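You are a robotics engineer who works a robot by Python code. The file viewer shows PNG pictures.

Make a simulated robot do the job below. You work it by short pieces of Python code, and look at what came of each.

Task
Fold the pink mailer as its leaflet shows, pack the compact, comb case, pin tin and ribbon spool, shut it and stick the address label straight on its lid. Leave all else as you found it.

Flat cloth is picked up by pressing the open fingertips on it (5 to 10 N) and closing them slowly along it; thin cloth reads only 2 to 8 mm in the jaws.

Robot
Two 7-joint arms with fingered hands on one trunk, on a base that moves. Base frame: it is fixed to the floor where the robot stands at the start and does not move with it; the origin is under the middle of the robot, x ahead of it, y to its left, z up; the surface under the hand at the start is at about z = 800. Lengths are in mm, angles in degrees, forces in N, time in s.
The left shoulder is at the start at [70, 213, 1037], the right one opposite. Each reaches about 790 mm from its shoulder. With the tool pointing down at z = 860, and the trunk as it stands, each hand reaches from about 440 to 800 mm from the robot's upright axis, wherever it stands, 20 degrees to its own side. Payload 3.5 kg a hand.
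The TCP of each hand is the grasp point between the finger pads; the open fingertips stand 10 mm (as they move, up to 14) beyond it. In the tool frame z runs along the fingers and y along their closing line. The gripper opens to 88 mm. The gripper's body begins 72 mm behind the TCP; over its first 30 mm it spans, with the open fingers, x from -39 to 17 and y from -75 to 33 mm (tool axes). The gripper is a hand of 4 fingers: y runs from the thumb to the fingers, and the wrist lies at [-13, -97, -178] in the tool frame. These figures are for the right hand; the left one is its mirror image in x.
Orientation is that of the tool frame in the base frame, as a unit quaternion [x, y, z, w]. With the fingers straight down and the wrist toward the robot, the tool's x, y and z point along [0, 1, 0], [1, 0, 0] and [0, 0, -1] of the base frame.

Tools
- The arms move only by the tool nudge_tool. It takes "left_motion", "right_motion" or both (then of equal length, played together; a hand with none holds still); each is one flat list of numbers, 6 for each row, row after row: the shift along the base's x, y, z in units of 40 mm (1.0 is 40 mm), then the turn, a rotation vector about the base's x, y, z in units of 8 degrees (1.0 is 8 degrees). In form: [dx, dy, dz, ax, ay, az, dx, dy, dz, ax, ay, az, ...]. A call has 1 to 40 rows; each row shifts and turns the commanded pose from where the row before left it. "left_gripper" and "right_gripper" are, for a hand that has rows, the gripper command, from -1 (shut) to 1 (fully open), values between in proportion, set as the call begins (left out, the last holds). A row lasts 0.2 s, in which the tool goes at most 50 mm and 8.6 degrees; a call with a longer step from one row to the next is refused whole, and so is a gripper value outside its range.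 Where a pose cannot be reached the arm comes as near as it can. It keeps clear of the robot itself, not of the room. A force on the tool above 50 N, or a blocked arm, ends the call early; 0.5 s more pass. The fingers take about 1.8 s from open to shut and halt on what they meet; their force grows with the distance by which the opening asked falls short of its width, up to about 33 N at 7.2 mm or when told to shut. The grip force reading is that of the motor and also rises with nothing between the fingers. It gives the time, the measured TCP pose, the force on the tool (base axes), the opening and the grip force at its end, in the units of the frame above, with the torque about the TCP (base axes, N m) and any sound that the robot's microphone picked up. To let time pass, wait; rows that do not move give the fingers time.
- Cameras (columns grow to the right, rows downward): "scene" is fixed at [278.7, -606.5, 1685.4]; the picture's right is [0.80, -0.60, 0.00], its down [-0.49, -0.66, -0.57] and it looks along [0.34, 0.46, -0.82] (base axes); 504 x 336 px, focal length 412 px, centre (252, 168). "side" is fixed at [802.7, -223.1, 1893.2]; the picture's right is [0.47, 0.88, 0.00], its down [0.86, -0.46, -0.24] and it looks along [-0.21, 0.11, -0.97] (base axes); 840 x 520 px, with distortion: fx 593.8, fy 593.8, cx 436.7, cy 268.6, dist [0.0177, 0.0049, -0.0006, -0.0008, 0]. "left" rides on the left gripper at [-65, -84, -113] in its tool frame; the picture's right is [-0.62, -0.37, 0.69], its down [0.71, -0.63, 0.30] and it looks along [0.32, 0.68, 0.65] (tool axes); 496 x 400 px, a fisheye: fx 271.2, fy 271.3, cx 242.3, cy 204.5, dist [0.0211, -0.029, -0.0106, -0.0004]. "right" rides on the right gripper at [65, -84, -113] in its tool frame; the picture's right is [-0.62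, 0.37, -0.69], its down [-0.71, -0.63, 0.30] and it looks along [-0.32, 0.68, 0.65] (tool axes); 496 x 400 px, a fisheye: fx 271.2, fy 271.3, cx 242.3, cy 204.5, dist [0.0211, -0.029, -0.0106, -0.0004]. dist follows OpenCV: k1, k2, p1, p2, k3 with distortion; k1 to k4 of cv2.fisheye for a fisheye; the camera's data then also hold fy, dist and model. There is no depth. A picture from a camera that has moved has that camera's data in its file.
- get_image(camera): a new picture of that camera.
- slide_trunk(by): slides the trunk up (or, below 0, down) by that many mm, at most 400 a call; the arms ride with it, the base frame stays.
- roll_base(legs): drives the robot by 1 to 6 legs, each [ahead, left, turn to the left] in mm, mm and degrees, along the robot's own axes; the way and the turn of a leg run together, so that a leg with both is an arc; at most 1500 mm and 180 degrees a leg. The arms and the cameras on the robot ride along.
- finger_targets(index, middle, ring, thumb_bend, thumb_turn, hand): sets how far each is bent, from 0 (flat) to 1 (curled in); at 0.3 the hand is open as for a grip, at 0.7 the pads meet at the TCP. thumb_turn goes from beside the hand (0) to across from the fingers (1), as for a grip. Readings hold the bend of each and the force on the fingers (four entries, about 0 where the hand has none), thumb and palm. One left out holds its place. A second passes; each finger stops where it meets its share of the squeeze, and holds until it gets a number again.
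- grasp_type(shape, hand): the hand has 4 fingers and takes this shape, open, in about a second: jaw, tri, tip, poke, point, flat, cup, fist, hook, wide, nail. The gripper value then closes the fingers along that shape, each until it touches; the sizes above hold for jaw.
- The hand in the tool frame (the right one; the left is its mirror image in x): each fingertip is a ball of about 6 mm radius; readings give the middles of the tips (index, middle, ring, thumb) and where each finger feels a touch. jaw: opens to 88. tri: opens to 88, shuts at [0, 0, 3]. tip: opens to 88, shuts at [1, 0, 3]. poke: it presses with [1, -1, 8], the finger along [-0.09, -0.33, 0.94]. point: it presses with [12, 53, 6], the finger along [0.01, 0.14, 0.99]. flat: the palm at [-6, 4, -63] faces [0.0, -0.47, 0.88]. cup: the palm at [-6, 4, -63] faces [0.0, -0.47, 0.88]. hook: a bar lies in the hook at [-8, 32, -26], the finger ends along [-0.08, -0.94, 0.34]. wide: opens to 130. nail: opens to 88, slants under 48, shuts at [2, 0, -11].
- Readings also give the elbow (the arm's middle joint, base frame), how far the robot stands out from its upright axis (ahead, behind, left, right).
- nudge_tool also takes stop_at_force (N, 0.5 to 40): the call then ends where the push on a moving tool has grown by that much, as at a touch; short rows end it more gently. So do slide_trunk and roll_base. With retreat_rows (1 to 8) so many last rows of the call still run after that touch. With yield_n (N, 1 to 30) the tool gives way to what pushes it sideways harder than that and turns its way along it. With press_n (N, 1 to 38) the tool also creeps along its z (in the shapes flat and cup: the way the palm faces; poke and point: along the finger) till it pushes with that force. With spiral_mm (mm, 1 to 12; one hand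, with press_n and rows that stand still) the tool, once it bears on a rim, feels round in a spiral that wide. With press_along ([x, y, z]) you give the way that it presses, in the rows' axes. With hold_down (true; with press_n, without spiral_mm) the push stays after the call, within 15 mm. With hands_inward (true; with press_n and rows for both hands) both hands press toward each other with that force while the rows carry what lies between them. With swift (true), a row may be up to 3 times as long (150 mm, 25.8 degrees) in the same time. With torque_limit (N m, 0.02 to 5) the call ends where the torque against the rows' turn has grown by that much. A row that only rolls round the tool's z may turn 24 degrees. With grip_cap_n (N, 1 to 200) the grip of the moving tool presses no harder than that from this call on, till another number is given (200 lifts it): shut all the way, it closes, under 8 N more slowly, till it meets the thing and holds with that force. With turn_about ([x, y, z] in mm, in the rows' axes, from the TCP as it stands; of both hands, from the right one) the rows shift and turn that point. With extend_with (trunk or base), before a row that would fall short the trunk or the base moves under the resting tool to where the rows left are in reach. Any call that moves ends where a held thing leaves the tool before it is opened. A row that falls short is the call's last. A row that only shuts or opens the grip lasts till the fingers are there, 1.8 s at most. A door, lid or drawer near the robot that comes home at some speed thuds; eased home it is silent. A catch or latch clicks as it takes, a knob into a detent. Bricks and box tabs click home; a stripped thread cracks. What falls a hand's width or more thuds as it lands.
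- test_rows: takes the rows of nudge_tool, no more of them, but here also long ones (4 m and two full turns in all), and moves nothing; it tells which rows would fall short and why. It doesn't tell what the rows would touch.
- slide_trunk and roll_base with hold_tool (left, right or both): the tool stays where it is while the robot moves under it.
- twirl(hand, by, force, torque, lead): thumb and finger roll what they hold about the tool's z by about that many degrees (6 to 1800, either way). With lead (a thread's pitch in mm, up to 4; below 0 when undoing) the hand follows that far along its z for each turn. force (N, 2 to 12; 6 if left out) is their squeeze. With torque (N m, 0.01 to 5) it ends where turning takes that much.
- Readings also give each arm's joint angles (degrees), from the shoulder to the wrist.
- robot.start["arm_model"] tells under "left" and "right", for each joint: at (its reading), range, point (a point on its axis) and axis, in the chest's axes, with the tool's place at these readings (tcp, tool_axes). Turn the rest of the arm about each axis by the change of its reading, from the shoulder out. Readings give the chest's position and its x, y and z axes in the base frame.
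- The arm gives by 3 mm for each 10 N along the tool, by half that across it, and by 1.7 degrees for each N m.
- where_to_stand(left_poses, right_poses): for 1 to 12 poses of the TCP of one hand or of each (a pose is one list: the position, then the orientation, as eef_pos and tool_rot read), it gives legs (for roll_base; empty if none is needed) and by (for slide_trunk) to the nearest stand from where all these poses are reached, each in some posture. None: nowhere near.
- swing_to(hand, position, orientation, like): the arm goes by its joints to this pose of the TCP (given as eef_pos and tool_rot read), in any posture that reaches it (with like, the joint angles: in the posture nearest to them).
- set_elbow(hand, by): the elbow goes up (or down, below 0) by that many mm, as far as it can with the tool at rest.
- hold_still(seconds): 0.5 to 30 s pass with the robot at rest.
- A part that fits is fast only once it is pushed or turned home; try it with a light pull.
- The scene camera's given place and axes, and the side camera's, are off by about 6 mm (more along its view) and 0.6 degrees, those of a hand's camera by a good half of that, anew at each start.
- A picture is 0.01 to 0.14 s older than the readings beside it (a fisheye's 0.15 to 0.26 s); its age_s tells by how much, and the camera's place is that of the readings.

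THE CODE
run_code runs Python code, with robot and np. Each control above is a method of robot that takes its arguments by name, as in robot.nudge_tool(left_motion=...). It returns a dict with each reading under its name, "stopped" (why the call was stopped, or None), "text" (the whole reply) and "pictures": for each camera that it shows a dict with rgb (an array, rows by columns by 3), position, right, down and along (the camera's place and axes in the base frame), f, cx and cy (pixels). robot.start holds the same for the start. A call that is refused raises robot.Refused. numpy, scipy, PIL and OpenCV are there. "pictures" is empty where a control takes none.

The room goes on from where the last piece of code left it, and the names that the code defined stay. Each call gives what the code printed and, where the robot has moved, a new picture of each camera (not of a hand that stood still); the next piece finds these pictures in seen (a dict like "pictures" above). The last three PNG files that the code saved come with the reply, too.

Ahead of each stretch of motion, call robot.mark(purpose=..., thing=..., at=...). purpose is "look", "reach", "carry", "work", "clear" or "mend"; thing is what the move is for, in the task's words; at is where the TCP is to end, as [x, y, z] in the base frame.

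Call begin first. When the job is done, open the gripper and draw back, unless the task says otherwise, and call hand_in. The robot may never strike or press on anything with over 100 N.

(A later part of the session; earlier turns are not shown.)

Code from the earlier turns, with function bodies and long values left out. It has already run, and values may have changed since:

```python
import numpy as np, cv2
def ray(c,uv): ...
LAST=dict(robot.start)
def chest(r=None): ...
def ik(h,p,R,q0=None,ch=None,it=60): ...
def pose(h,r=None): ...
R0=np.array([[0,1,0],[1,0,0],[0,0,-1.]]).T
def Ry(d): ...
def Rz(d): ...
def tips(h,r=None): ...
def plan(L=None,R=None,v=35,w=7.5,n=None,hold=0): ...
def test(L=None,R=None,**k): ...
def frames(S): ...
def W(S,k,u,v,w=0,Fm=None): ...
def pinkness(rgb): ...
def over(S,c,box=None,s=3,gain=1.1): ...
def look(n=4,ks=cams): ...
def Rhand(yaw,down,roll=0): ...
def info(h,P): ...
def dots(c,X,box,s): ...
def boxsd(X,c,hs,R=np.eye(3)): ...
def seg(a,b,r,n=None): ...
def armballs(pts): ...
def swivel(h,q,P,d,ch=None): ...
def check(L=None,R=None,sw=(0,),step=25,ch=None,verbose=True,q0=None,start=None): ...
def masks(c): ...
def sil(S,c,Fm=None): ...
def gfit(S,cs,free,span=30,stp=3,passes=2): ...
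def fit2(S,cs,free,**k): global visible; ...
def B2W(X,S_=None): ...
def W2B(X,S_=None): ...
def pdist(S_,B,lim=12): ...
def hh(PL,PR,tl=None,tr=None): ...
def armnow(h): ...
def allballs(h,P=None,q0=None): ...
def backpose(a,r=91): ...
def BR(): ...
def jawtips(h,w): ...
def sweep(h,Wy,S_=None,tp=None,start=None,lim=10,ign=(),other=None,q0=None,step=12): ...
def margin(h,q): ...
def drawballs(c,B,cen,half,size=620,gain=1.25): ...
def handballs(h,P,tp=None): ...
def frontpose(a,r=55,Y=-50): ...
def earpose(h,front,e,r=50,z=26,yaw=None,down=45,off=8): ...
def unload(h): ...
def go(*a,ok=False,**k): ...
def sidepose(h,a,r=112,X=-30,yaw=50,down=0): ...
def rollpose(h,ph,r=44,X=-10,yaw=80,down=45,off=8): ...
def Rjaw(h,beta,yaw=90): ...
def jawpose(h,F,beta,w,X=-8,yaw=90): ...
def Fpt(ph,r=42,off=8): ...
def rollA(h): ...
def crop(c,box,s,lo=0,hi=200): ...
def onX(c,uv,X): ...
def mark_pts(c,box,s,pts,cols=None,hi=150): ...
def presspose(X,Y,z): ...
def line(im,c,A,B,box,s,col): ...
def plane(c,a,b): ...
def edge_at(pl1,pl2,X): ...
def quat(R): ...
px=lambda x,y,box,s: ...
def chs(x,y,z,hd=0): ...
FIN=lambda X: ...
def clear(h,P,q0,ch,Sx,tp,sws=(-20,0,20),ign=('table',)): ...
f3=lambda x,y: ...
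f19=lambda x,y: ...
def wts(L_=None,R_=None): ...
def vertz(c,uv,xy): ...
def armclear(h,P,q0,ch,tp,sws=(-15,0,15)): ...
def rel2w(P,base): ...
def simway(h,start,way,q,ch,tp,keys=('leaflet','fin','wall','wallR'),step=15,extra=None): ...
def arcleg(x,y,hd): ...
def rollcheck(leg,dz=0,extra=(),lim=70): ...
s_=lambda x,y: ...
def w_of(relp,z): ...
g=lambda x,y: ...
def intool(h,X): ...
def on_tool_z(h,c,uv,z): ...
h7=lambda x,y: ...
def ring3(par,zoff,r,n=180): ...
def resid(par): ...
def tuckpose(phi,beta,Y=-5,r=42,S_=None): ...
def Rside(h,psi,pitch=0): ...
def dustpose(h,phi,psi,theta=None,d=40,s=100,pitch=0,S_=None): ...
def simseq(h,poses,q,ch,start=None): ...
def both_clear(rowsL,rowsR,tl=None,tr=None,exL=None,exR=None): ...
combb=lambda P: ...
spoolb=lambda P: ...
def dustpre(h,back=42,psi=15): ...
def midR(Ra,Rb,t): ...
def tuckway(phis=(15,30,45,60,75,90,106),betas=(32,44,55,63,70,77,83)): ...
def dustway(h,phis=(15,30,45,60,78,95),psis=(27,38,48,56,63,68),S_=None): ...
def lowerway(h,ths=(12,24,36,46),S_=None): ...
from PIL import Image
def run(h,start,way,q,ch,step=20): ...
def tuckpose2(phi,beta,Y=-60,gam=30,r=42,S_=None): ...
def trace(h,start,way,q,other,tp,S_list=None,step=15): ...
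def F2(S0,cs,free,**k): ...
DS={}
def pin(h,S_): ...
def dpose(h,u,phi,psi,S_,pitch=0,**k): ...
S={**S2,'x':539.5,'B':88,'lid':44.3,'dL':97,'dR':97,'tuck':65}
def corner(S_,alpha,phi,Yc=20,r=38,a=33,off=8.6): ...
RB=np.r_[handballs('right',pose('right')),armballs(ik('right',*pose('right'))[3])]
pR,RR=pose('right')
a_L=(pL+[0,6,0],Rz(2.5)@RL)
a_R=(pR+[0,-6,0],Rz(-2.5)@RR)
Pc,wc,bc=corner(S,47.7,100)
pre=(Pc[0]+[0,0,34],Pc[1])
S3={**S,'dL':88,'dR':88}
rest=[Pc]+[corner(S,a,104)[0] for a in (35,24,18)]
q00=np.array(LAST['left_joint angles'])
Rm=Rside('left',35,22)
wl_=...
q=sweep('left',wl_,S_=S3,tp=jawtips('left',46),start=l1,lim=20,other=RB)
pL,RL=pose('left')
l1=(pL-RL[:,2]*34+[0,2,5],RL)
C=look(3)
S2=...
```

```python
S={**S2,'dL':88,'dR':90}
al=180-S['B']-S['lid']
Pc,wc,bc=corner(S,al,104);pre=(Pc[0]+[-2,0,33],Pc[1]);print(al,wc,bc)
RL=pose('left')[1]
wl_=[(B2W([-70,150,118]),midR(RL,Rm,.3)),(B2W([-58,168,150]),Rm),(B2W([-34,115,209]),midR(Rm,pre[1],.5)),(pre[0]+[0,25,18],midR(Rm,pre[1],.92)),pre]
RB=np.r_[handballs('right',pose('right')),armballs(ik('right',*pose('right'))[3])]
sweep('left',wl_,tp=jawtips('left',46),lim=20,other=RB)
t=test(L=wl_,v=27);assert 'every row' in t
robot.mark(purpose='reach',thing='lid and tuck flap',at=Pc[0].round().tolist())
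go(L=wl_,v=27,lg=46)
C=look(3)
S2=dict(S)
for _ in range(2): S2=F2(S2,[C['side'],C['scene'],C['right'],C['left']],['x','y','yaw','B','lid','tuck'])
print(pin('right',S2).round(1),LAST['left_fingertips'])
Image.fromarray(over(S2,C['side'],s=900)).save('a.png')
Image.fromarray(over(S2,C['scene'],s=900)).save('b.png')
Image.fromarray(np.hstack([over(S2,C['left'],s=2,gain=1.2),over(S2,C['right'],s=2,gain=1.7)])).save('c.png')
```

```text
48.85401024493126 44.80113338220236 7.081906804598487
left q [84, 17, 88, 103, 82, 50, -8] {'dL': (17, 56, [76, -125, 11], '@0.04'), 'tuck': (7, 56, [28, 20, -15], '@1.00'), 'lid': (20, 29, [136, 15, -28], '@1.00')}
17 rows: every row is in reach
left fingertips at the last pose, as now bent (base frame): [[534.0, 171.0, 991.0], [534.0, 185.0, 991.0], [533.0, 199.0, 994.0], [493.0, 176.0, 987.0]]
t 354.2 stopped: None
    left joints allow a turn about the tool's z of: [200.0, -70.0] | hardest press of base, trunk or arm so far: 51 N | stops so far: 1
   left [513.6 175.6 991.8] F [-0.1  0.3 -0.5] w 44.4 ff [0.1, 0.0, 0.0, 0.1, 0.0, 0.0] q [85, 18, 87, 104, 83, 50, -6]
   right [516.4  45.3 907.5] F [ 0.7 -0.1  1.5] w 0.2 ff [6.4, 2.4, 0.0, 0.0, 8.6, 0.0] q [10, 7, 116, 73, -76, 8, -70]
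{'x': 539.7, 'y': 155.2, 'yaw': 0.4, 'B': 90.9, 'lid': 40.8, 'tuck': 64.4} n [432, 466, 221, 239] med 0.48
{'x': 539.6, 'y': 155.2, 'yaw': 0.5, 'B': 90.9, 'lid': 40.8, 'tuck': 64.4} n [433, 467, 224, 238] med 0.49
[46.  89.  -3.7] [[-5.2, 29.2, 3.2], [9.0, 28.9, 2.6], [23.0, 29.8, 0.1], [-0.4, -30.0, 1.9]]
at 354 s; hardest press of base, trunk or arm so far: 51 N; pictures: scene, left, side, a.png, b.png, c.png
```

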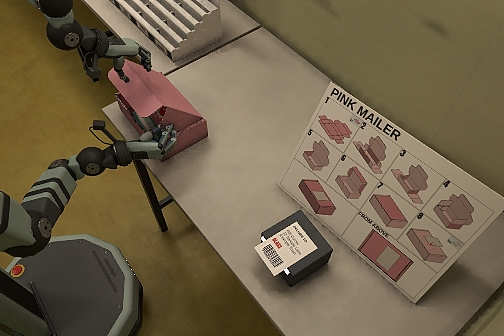

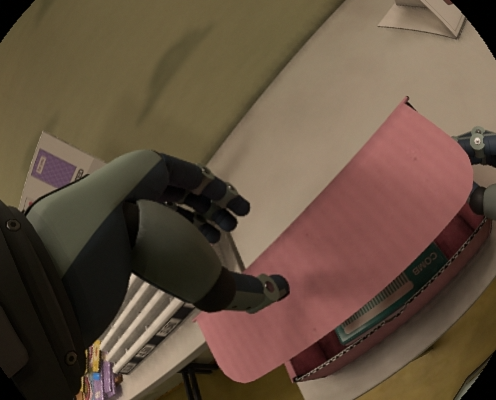

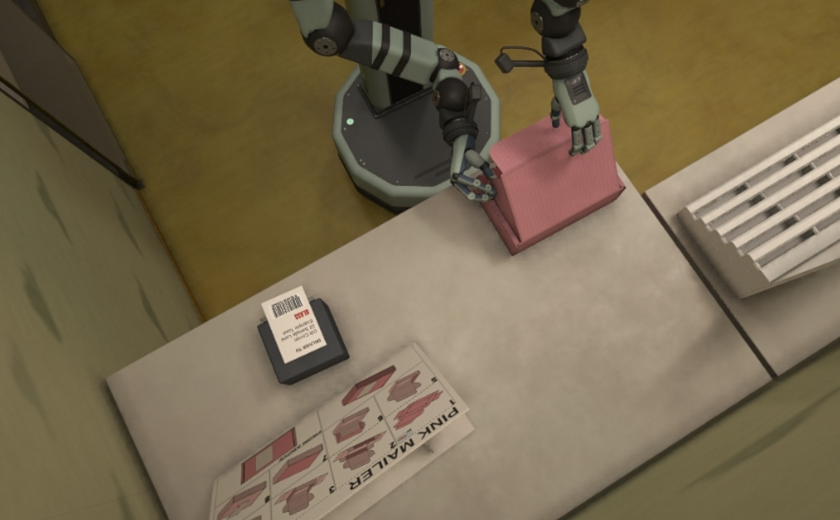

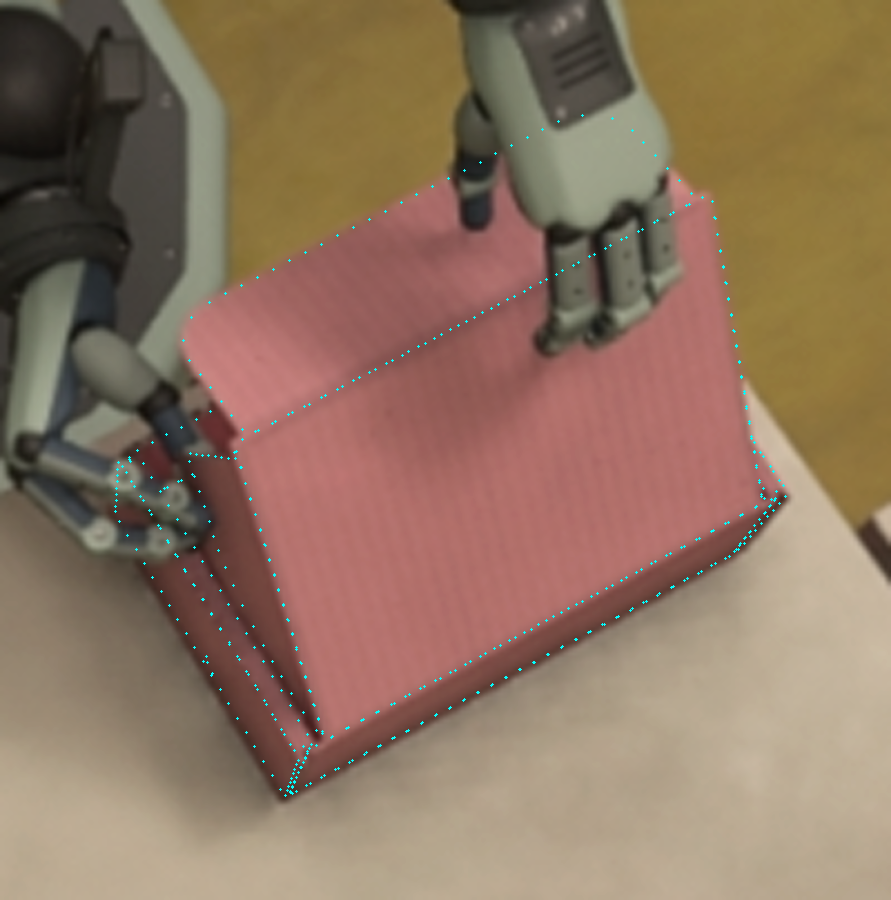

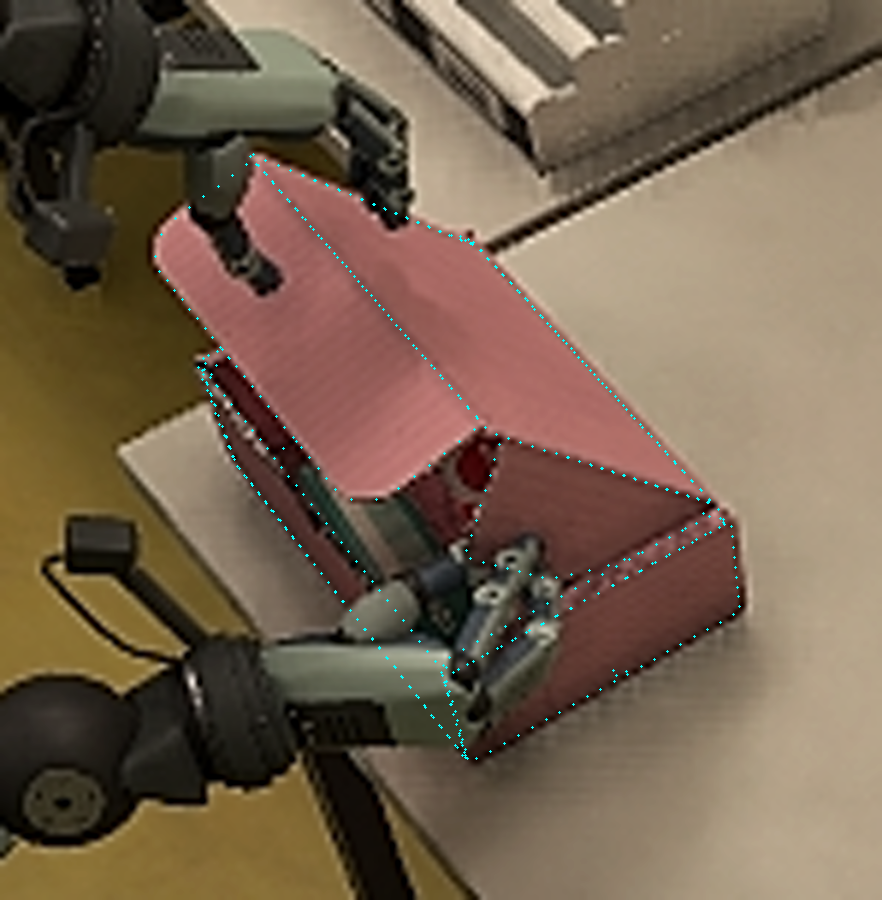

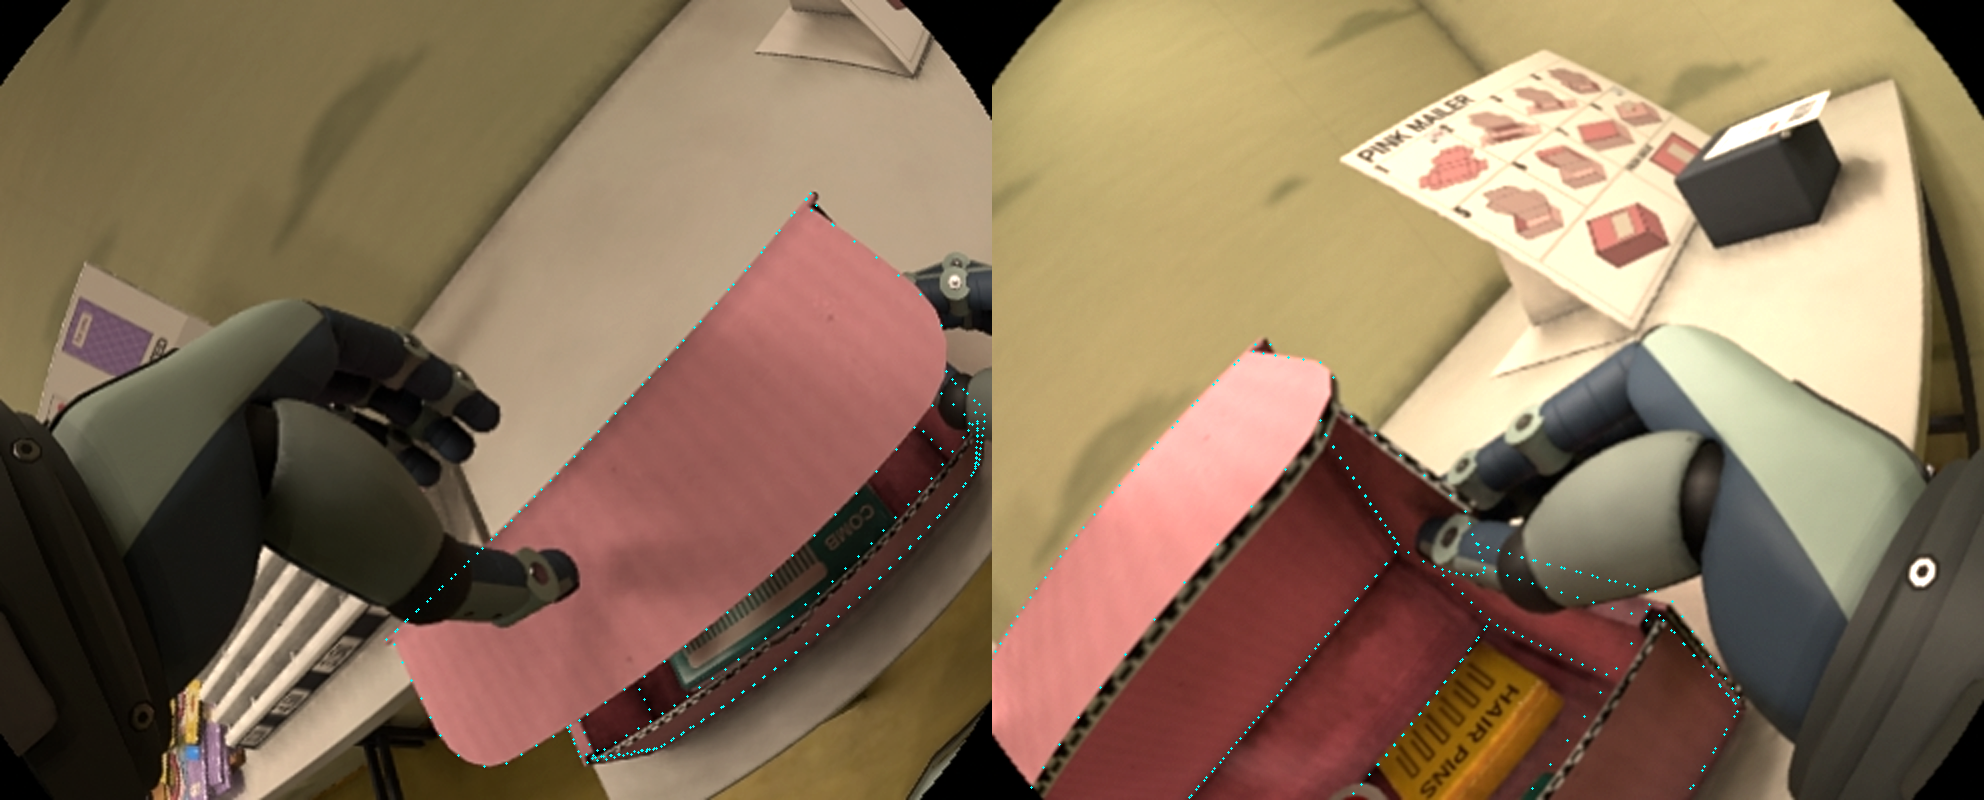

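```python
S={**S2}
from scipy.optimize import brentq
def corner2(S_,al,ph,w,r=38,off=7.6,Yc=20):
    a=brentq(lambda a:corner(S_,al,ph,Yc,r,a,off)[1]-w,10,70);P,_,b=corner(S_,al,ph,Yc,r,a,off);return P,a,b
al=180-S['B']-S['lid'];wL=46.4
Pc,a_,b_=corner2(S,al,102,wL);print(al,a_,b_,W2B(Pc[0]))
tht=np.array(LAST['left_fingertips'][3])
def thumbpose(ph,R,r=38,off=7.6): return (W({**S,'tuck':ph},'tuck',r,20,-off)-R@tht,R)
way=[thumbpose(66,Pc[1],35),thumbpose(78,Pc[1],35.5),thumbpose(90,Pc[1],36),Pc]
for ph,P in zip((66,78,90,102),way): print(W2B(P[0]).round(1),pdist({**S,'tuck':ph},handballs('left',P),6))
robot.mark(purpose='work',thing='lid and tuck flap',at=Pc[0].round().tolist())
go(L=way,v=7,w=4)
print(LAST['left_moment'],LAST['left_fingertips'],LAST['left_touch'])
C=look(3)
S2={**S,'tuck':98}
for _ in range(2): S2=F2(S2,[C['side'],C['scene'],C['right'],C['left']],['x','y','yaw','B','lid','tuck'])
Image.fromarray(over(S2,C['side'],s=900)).save('a.png')
Image.fromarray(over(S2,C['scene'],s=900)).save('b.png')
Image.fromarray(np.hstack([over(S2,C['left'],s=2,gain=1.2),over(S2,C['right'],s=2,gain=1.7)])).save('c.png')
```

```text
48.38528270864193 36.9729112371515 3.389882802719403 [-22.1  20.  152.6]
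[-28.8  20.4 174.7] {'tuck': (0, 56, [35, 20, -8])}
[-27.8  20.4 167.1] {'lid': (5, 29, [120, 15, -13]), 'tuck': (0, 56, [36, 20, -8])}
[-25.1  20.4 159.8] {'lid': (2, 29, [113, 15, -10]), 'tuck': (0, 56, [36, 20, -8])}
[-22.1  20.  152.6] {'lid': (-1, 29, [106, 15, -7]), 'tuck': (0, 56, [38, 20, -8])}
t 356.1 stopped: None
    left joints allow a turn about the tool's z of: [250.0, -60.0] | hardest press of base, trunk or arm so far: 51 N | stops so far: 1
   left [517.3 174.2 957.8] F [-1.8 -0.4  3.9] w 47.9 ff [0.1, 0.0, 0.0, 0.1, 4.2, 0.1] q [90, 15, 74, 100, 70, 43, -8]
   right [515.6  45.6 907. ] F [ 1.3 -0.6 -3.6] w 0.2 ff [5.6, 2.6, 0.0, 0.0, 8.9, 0.0] q [10, 7, 116, 73, -76, 8, -70]
[0.03, 0.12, -0.01] [[-5.2, 29.2, 3.2], [9.0, 28.9, 2.6], [23.0, 29.8, 0.1], [1.0, -31.3, 3.0]] [None, None, None, [-0.1, -27.6, 6.8]]
{'x': 539.8, 'y': 154.7, 'yaw': 0.6, 'B': 88.9, 'lid': 44.0, 'tuck': 91.6} n [447, 447, 149, 257] med 0.43
{'x': 539.9, 'y': 154.7, 'yaw': 0.6, 'B': 88.8, 'lid': 44.1, 'tuck': 91.4} n [447, 449, 148, 259] med 0.44
at 356 s; hardest press of base, trunk or arm so far: 51 N; pictures: scene, left, side, a.png, b.png, c.png
```

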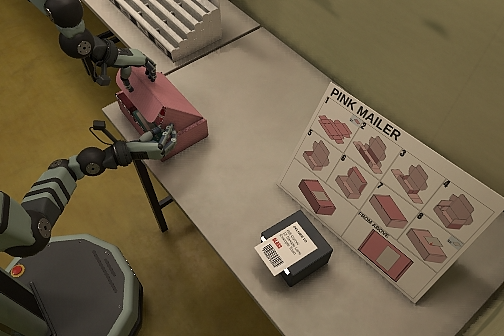

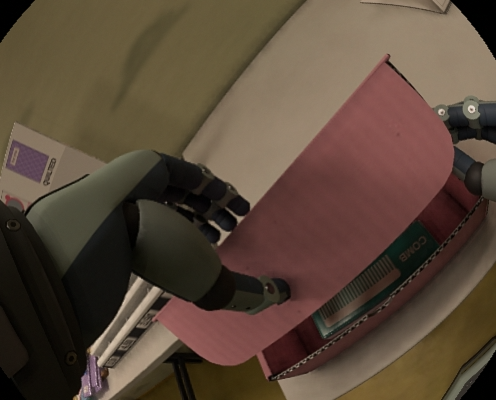

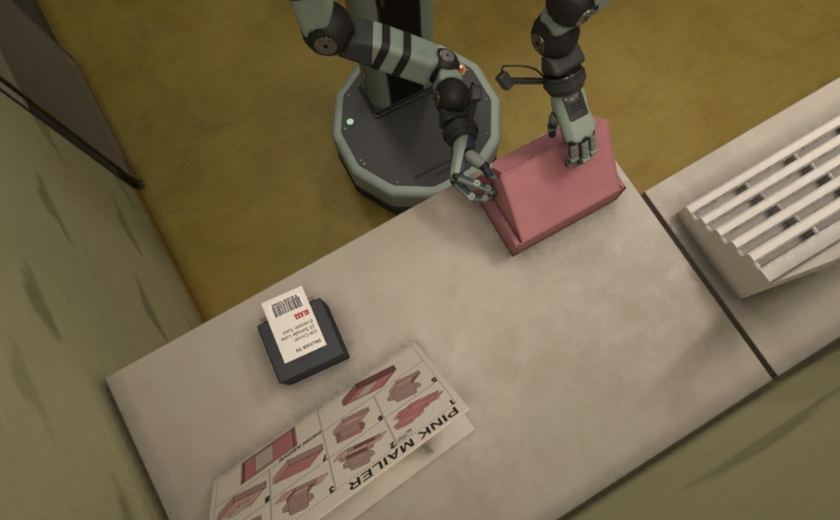

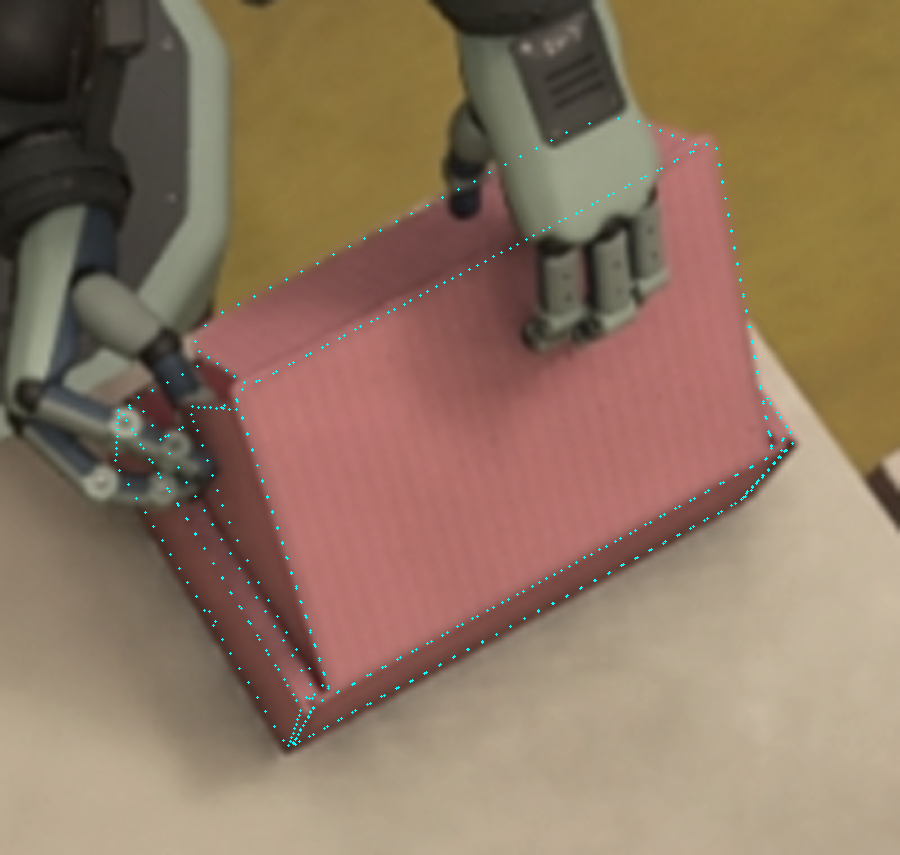

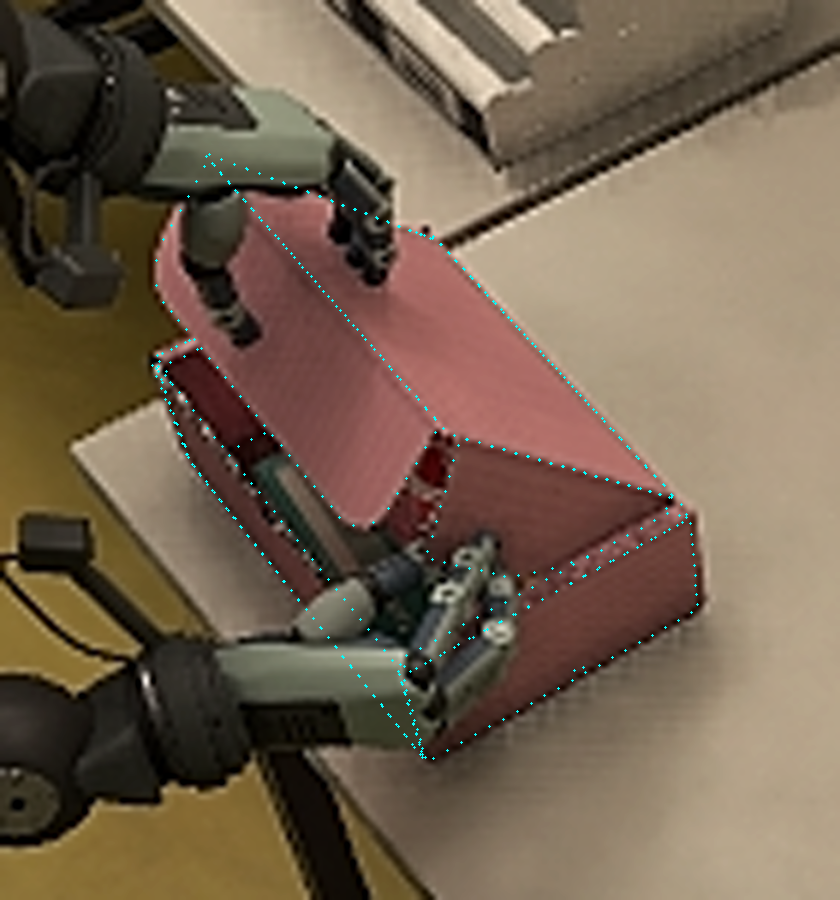

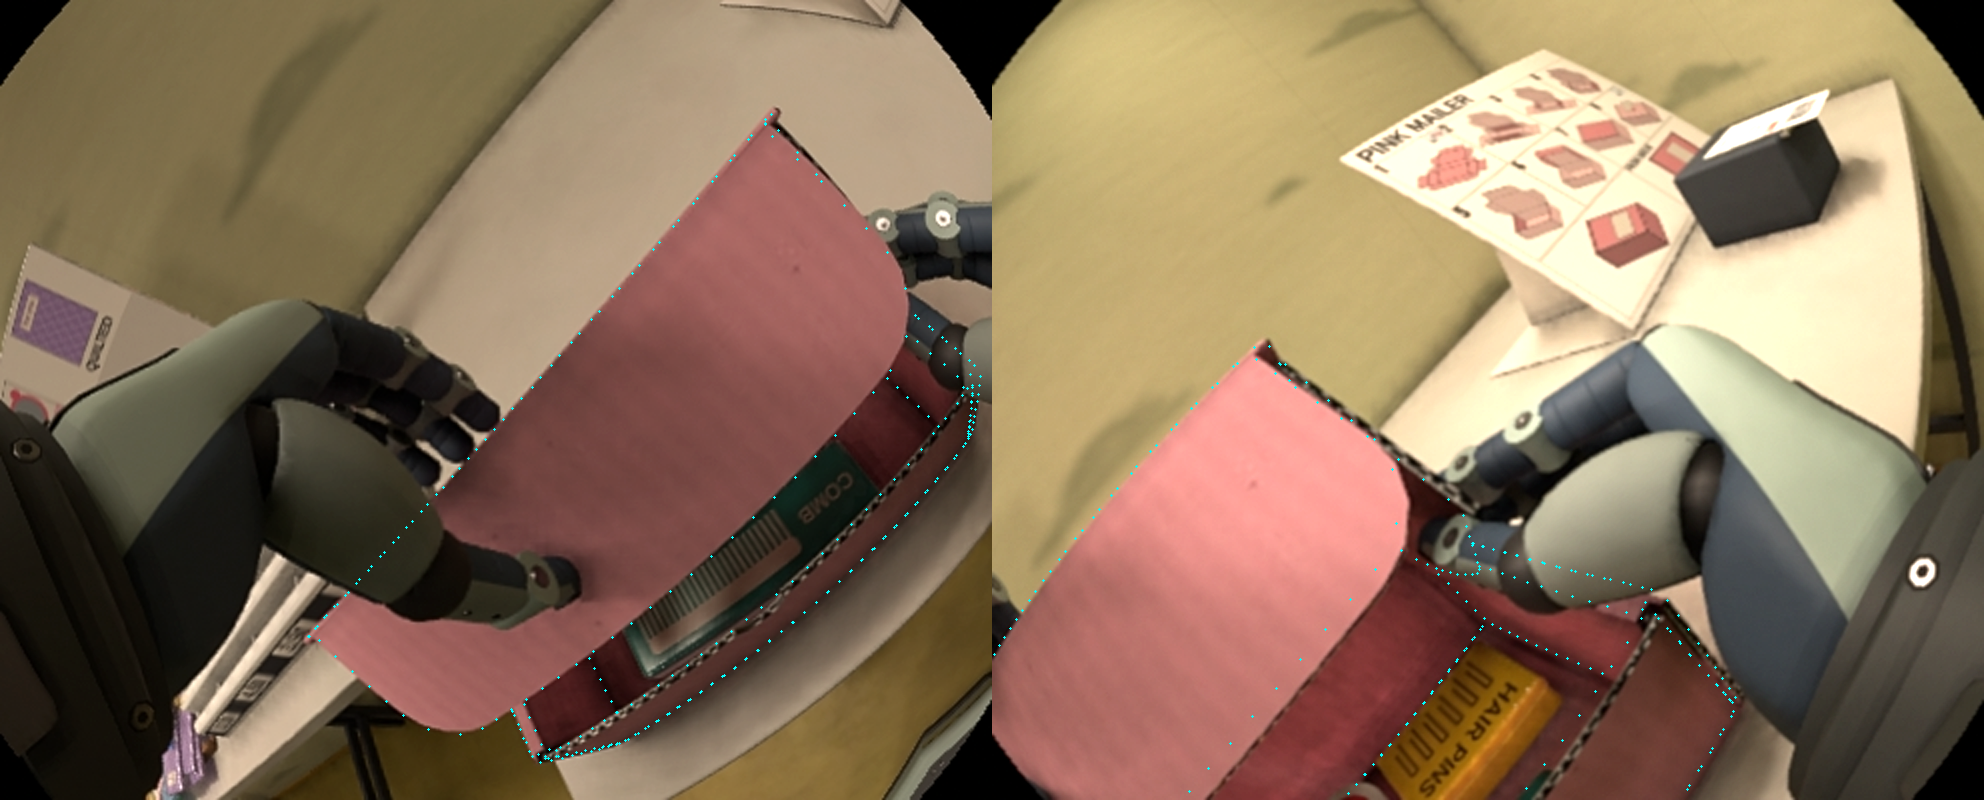

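```python
S=dict(S2)
def rel(S_):
    Fm=frames(S_);T=tips('left');o={}
    o['thumb']=(np.linalg.inv(Fm['tuck'])@np.r_[T[3],1])[:3].round(1)
    o['fing']=[(np.linalg.inv(Fm['lid'])@np.r_[t,1])[[0,2]].round(1) for t in T[:3]]
    return o
print(rel(S))
def edgepts(c,pts,ax,val):
    out=[]
    for uv in pts:
        d=ray(c,np.array(uv,float));d=d[1] if isinstance(d,tuple) else d
        o=W2B(c['position']);dd=d@Rz(S['yaw']);t=(val-o[ax])/dd[ax];out.append((o+t*dd).round(1))
    return out
c=C['right'];Image.fromarray(crop(c,(100,160,400,400),5,0,170) if True else None).save('a.png')
c=C['left'];Image.fromarray(crop(c,(230,150,496,400),5,0,200)).save('b.png')
for B_ in (85,87,89,90.5):
    print(B_,[ (ph,round(73+67.5*np.cos(np.radians(B_))-np.hypot(143+62*np.cos(np.radians(ph)),62*np.sin(np.radians(ph))),1)) for ph in (98,100,102,104,106,108)])
print(W2B(W(S,'F',68,0)),S['F'])
```

```text
{'thumb': array([38. , 20.9, -4.6]), 'fing': [array([108. ,  -8.4]), array([108.6,  -8.6]), array([110., -11.])]}
85 [(98, np.float64(-68.9)), (100, np.float64(-66.8)), (102, np.float64(-64.7)), (104, np.float64(-62.5)), (106, np.float64(-60.4)), (108, np.float64(-58.3))]
87 [(98, np.float64(-71.2)), (100, np.float64(-69.1)), (102, np.float64(-67.0)), (104, np.float64(-64.9)), (106, np.float64(-62.8)), (108, np.float64(-60.6))]
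89 [(98, np.float64(-73.6)), (100, np.float64(-71.5)), (102, np.float64(-69.4)), (104, np.float64(-67.3)), (106, np.float64(-65.1)), (108, np.float64(-63.0))]
90.5 [(98, np.float64(-75.3)), (100, np.float64(-73.2)), (102, np.float64(-71.1)), (104, np.float64(-69.0)), (106, np.float64(-66.9)), (108, np.float64(-64.8))]
[-72.5   0.   68. ] 90.4443378895279
at 356 s; hardest press of base, trunk or arm so far: 51 N; pictures: a.png, b.png
```

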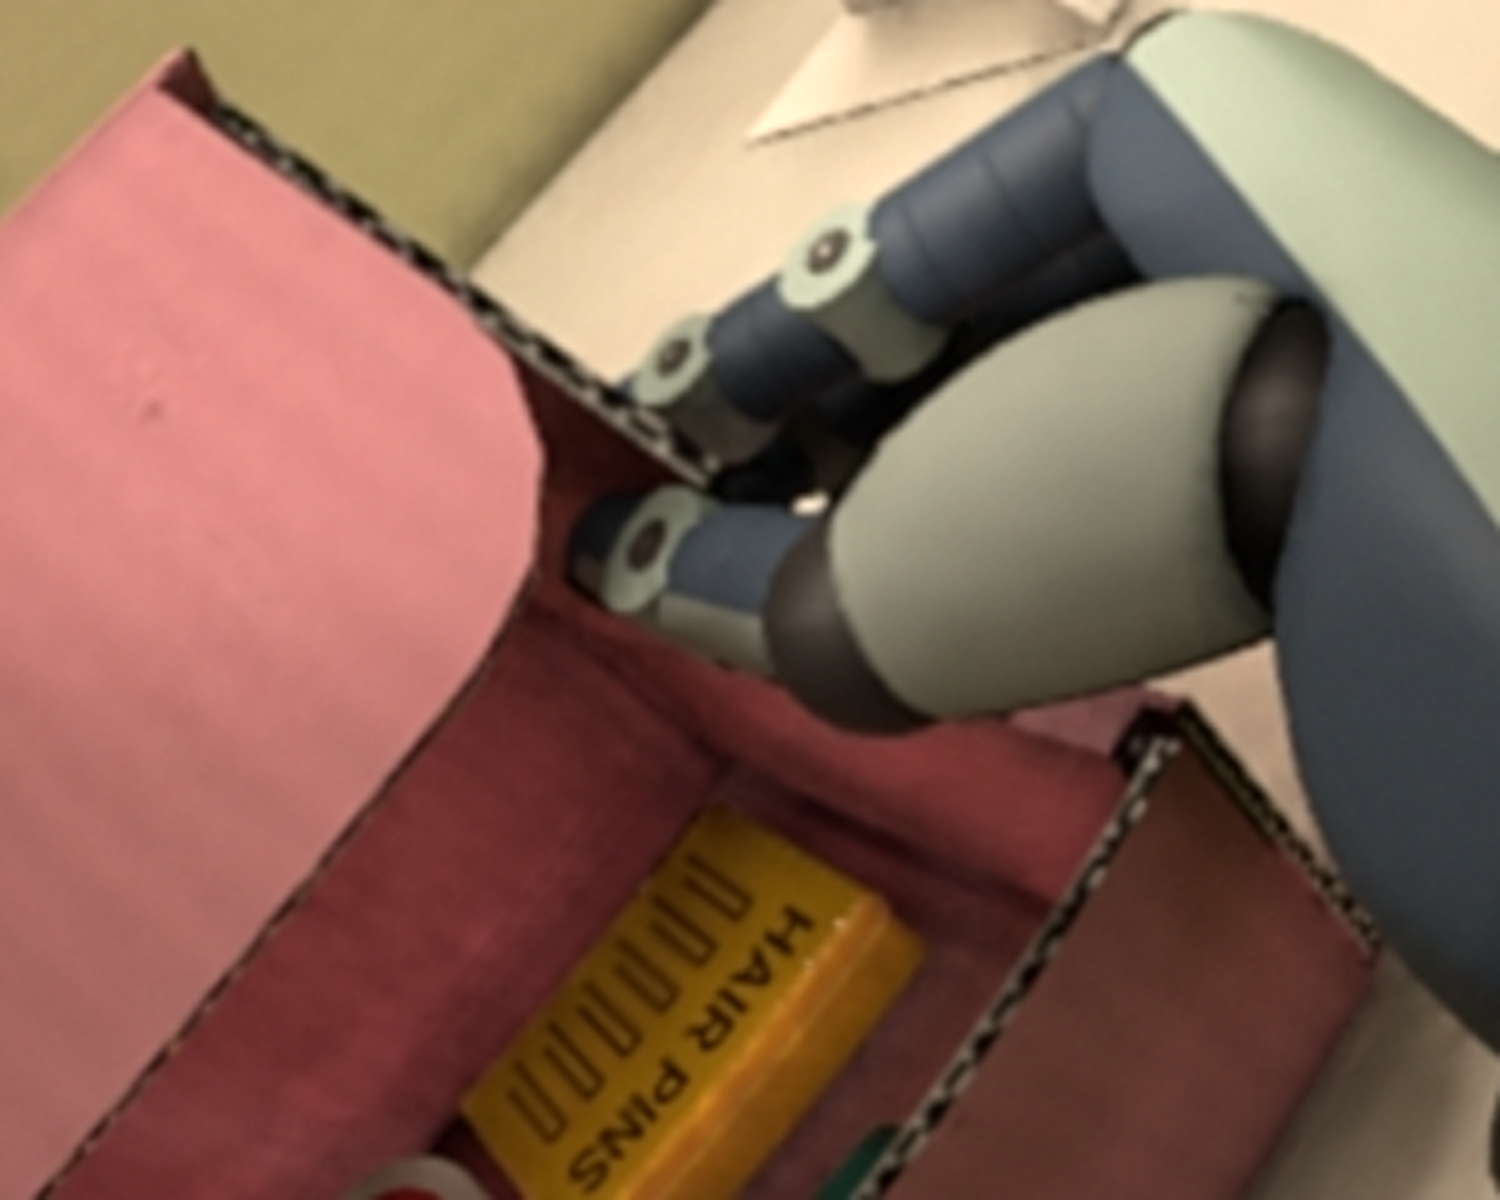

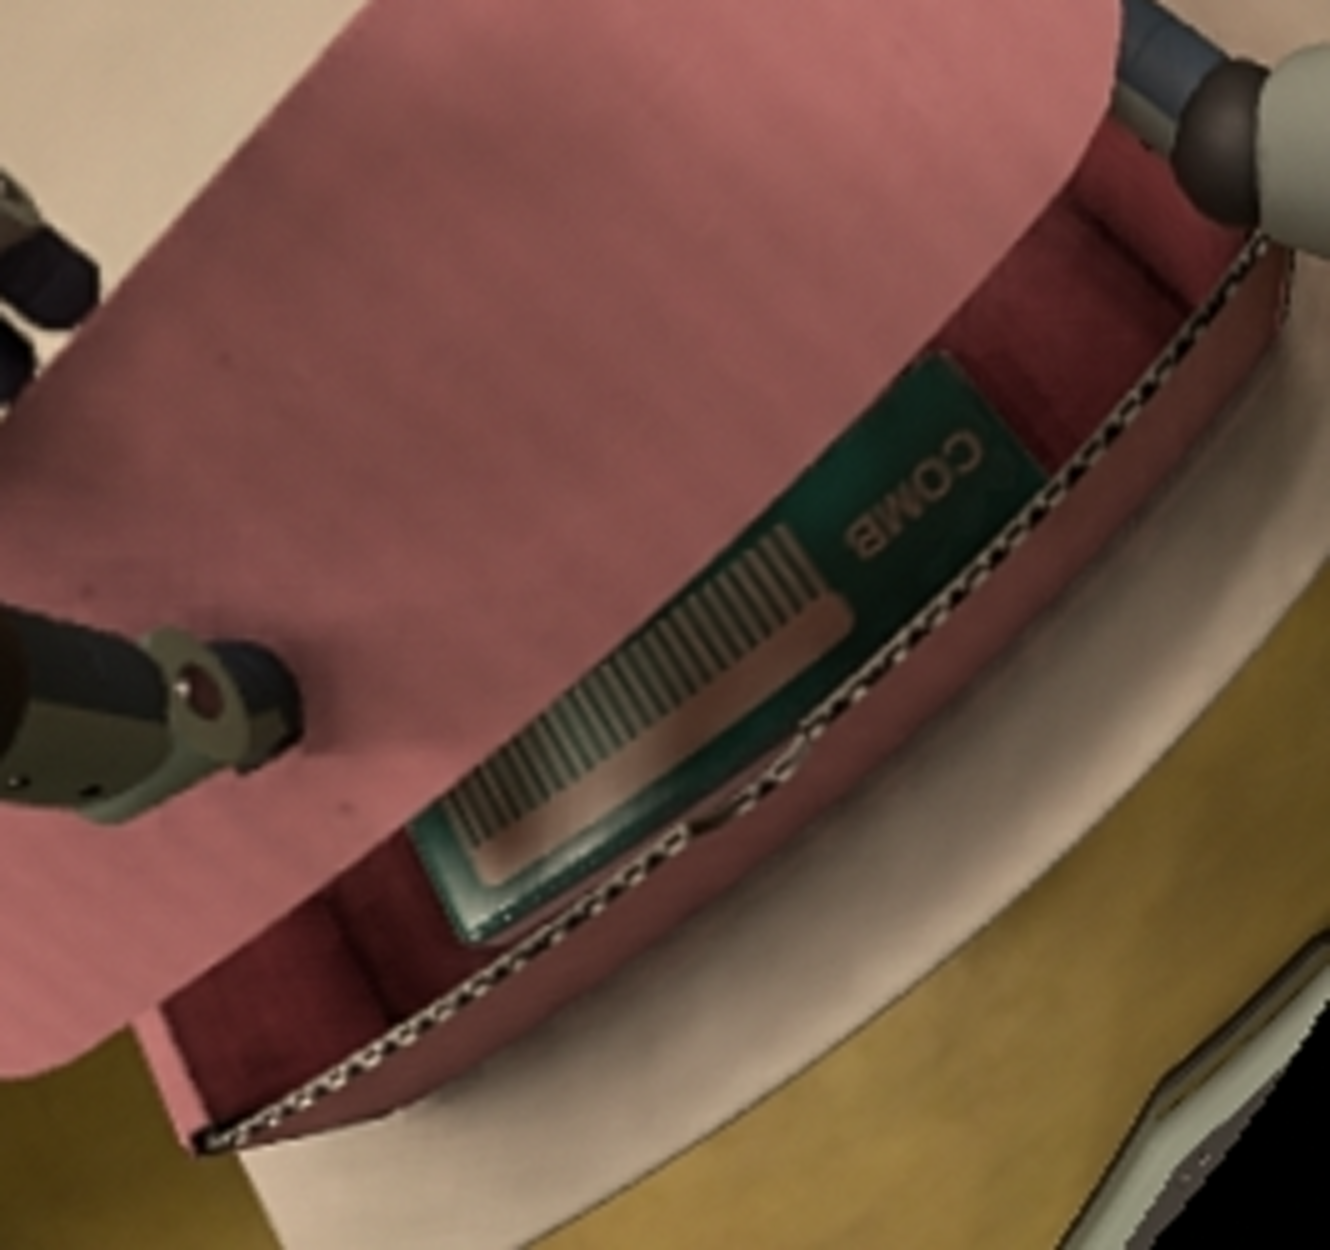

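```python
def corner3(S_,al,ph,r=38,off=4.7,offf=None,Yc=20.5):
    S_={**S_,'lid':180-S_['B']-al,'tuck':ph};Fm=frames(S_);tp=np.array(LAST['left_fingertips'])
    th=W(S_,'tuck',r,Yc,-off,Fm);Li=np.linalg.inv(Fm['lid'])
    def mk(b): R=BR()@Ry(-b)@R0;return (th-R@tp[3],R)
    def f(b): p,R=mk(b);return (Li@np.r_[p+R@tp[0],1])[2]+(off if offf is None else offf)
    b=brentq(f,-30,70);return mk(b),b
al=180-S['B']-S['lid']
P1,b1=corner3(S,al,98,offf=6.5);P2,b2=corner3(S,al,105,offf=4.5);print(al,b1,b2,W2B(pose('left')[0]),W2B(P1[0]),W2B(P2[0]))
RB=np.r_[handballs('right',pose('right')),armballs(ik('right',*pose('right'))[3])]
print(pdist({**S,'tuck':105},RB,20).get('tuck'))
go(L=[P1,P2],n=4)
print(LAST['left_moment'],LAST['left_fingertips'],LAST['left_touch'])
C=look(3)
S2={**S,'tuck':103}
for _ in range(2): S2=F2(S2,[C['side'],C['scene'],C['right'],C['left']],['x','y','yaw','B','lid','tuck'])
print(rel(S2))
Image.fromarray(over(S2,C['side'],s=900)).save('a.png')
Image.fromarray(over(S2,C['scene'],s=900)).save('b.png')
Image.fromarray(np.hstack([over(S2,C['left'],s=2,gain=1.2),over(S2,C['right'],s=2,gain=1.7)])).save('c.png')
```

```text
47.06958857619278 0.8710278718710541 -2.3584172235304774 [-22.3  19.8 153.8] [-19.4  19.5 149.1] [-15.8  19.5 144.2]
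(15, 53, [75, -104, 8])
t 357.5 stopped: None
    left joints allow a turn about the tool's z of: [150.0, -60.0] | hardest press of base, trunk or arm so far: 51 N | stops so far: 1
   left [522.7 174.7 949. ] F [-2.2  0.4  6.8] w 47.5 ff [0.9, 1.5, 0.0, 0.0, 5.0, 0.0] q [89, 15, 75, 94, 68, 36, -13]
   right [515.6  45.6 906.9] F [ 1.3 -1.1 -3.8] w 0.2 ff [6.1, 3.3, 0.0, 0.1, 10.0, 0.1] q [10, 6, 116, 73, -76, 8, -70]
[-0.01, 0.02, -0.06] [[-5.2, 29.2, 3.2], [9.0, 28.9, 2.6], [23.0, 29.8, 0.1], [-0.1, -31.0, 2.6]] [[-5.3, 26.7, 6.9], [8.1, 27.5, 8.5], None, [0.3, -26.6, 5.3]]
{'x': 541.5, 'y': 154.5, 'yaw': 0.4, 'B': 91.5, 'lid': 40.5, 'tuck': 106.5} n [460, 452, 121, 368] med 0.49
{'x': 541.4, 'y': 154.5, 'yaw': 0.1, 'B': 91.8, 'lid': 39.7, 'tuck': 106.5} n [461, 445, 117, 374] med 0.51
{'thumb': array([39.8, 19.9, -5.4]), 'fing': [array([94.9, -3.4]), array([95.6, -3.6]), array([96.9, -6. ])]}
at 358 s; hardest press of base, trunk or arm so far: 51 N; pictures: scene, left, side, a.png, b.png, c.png
```

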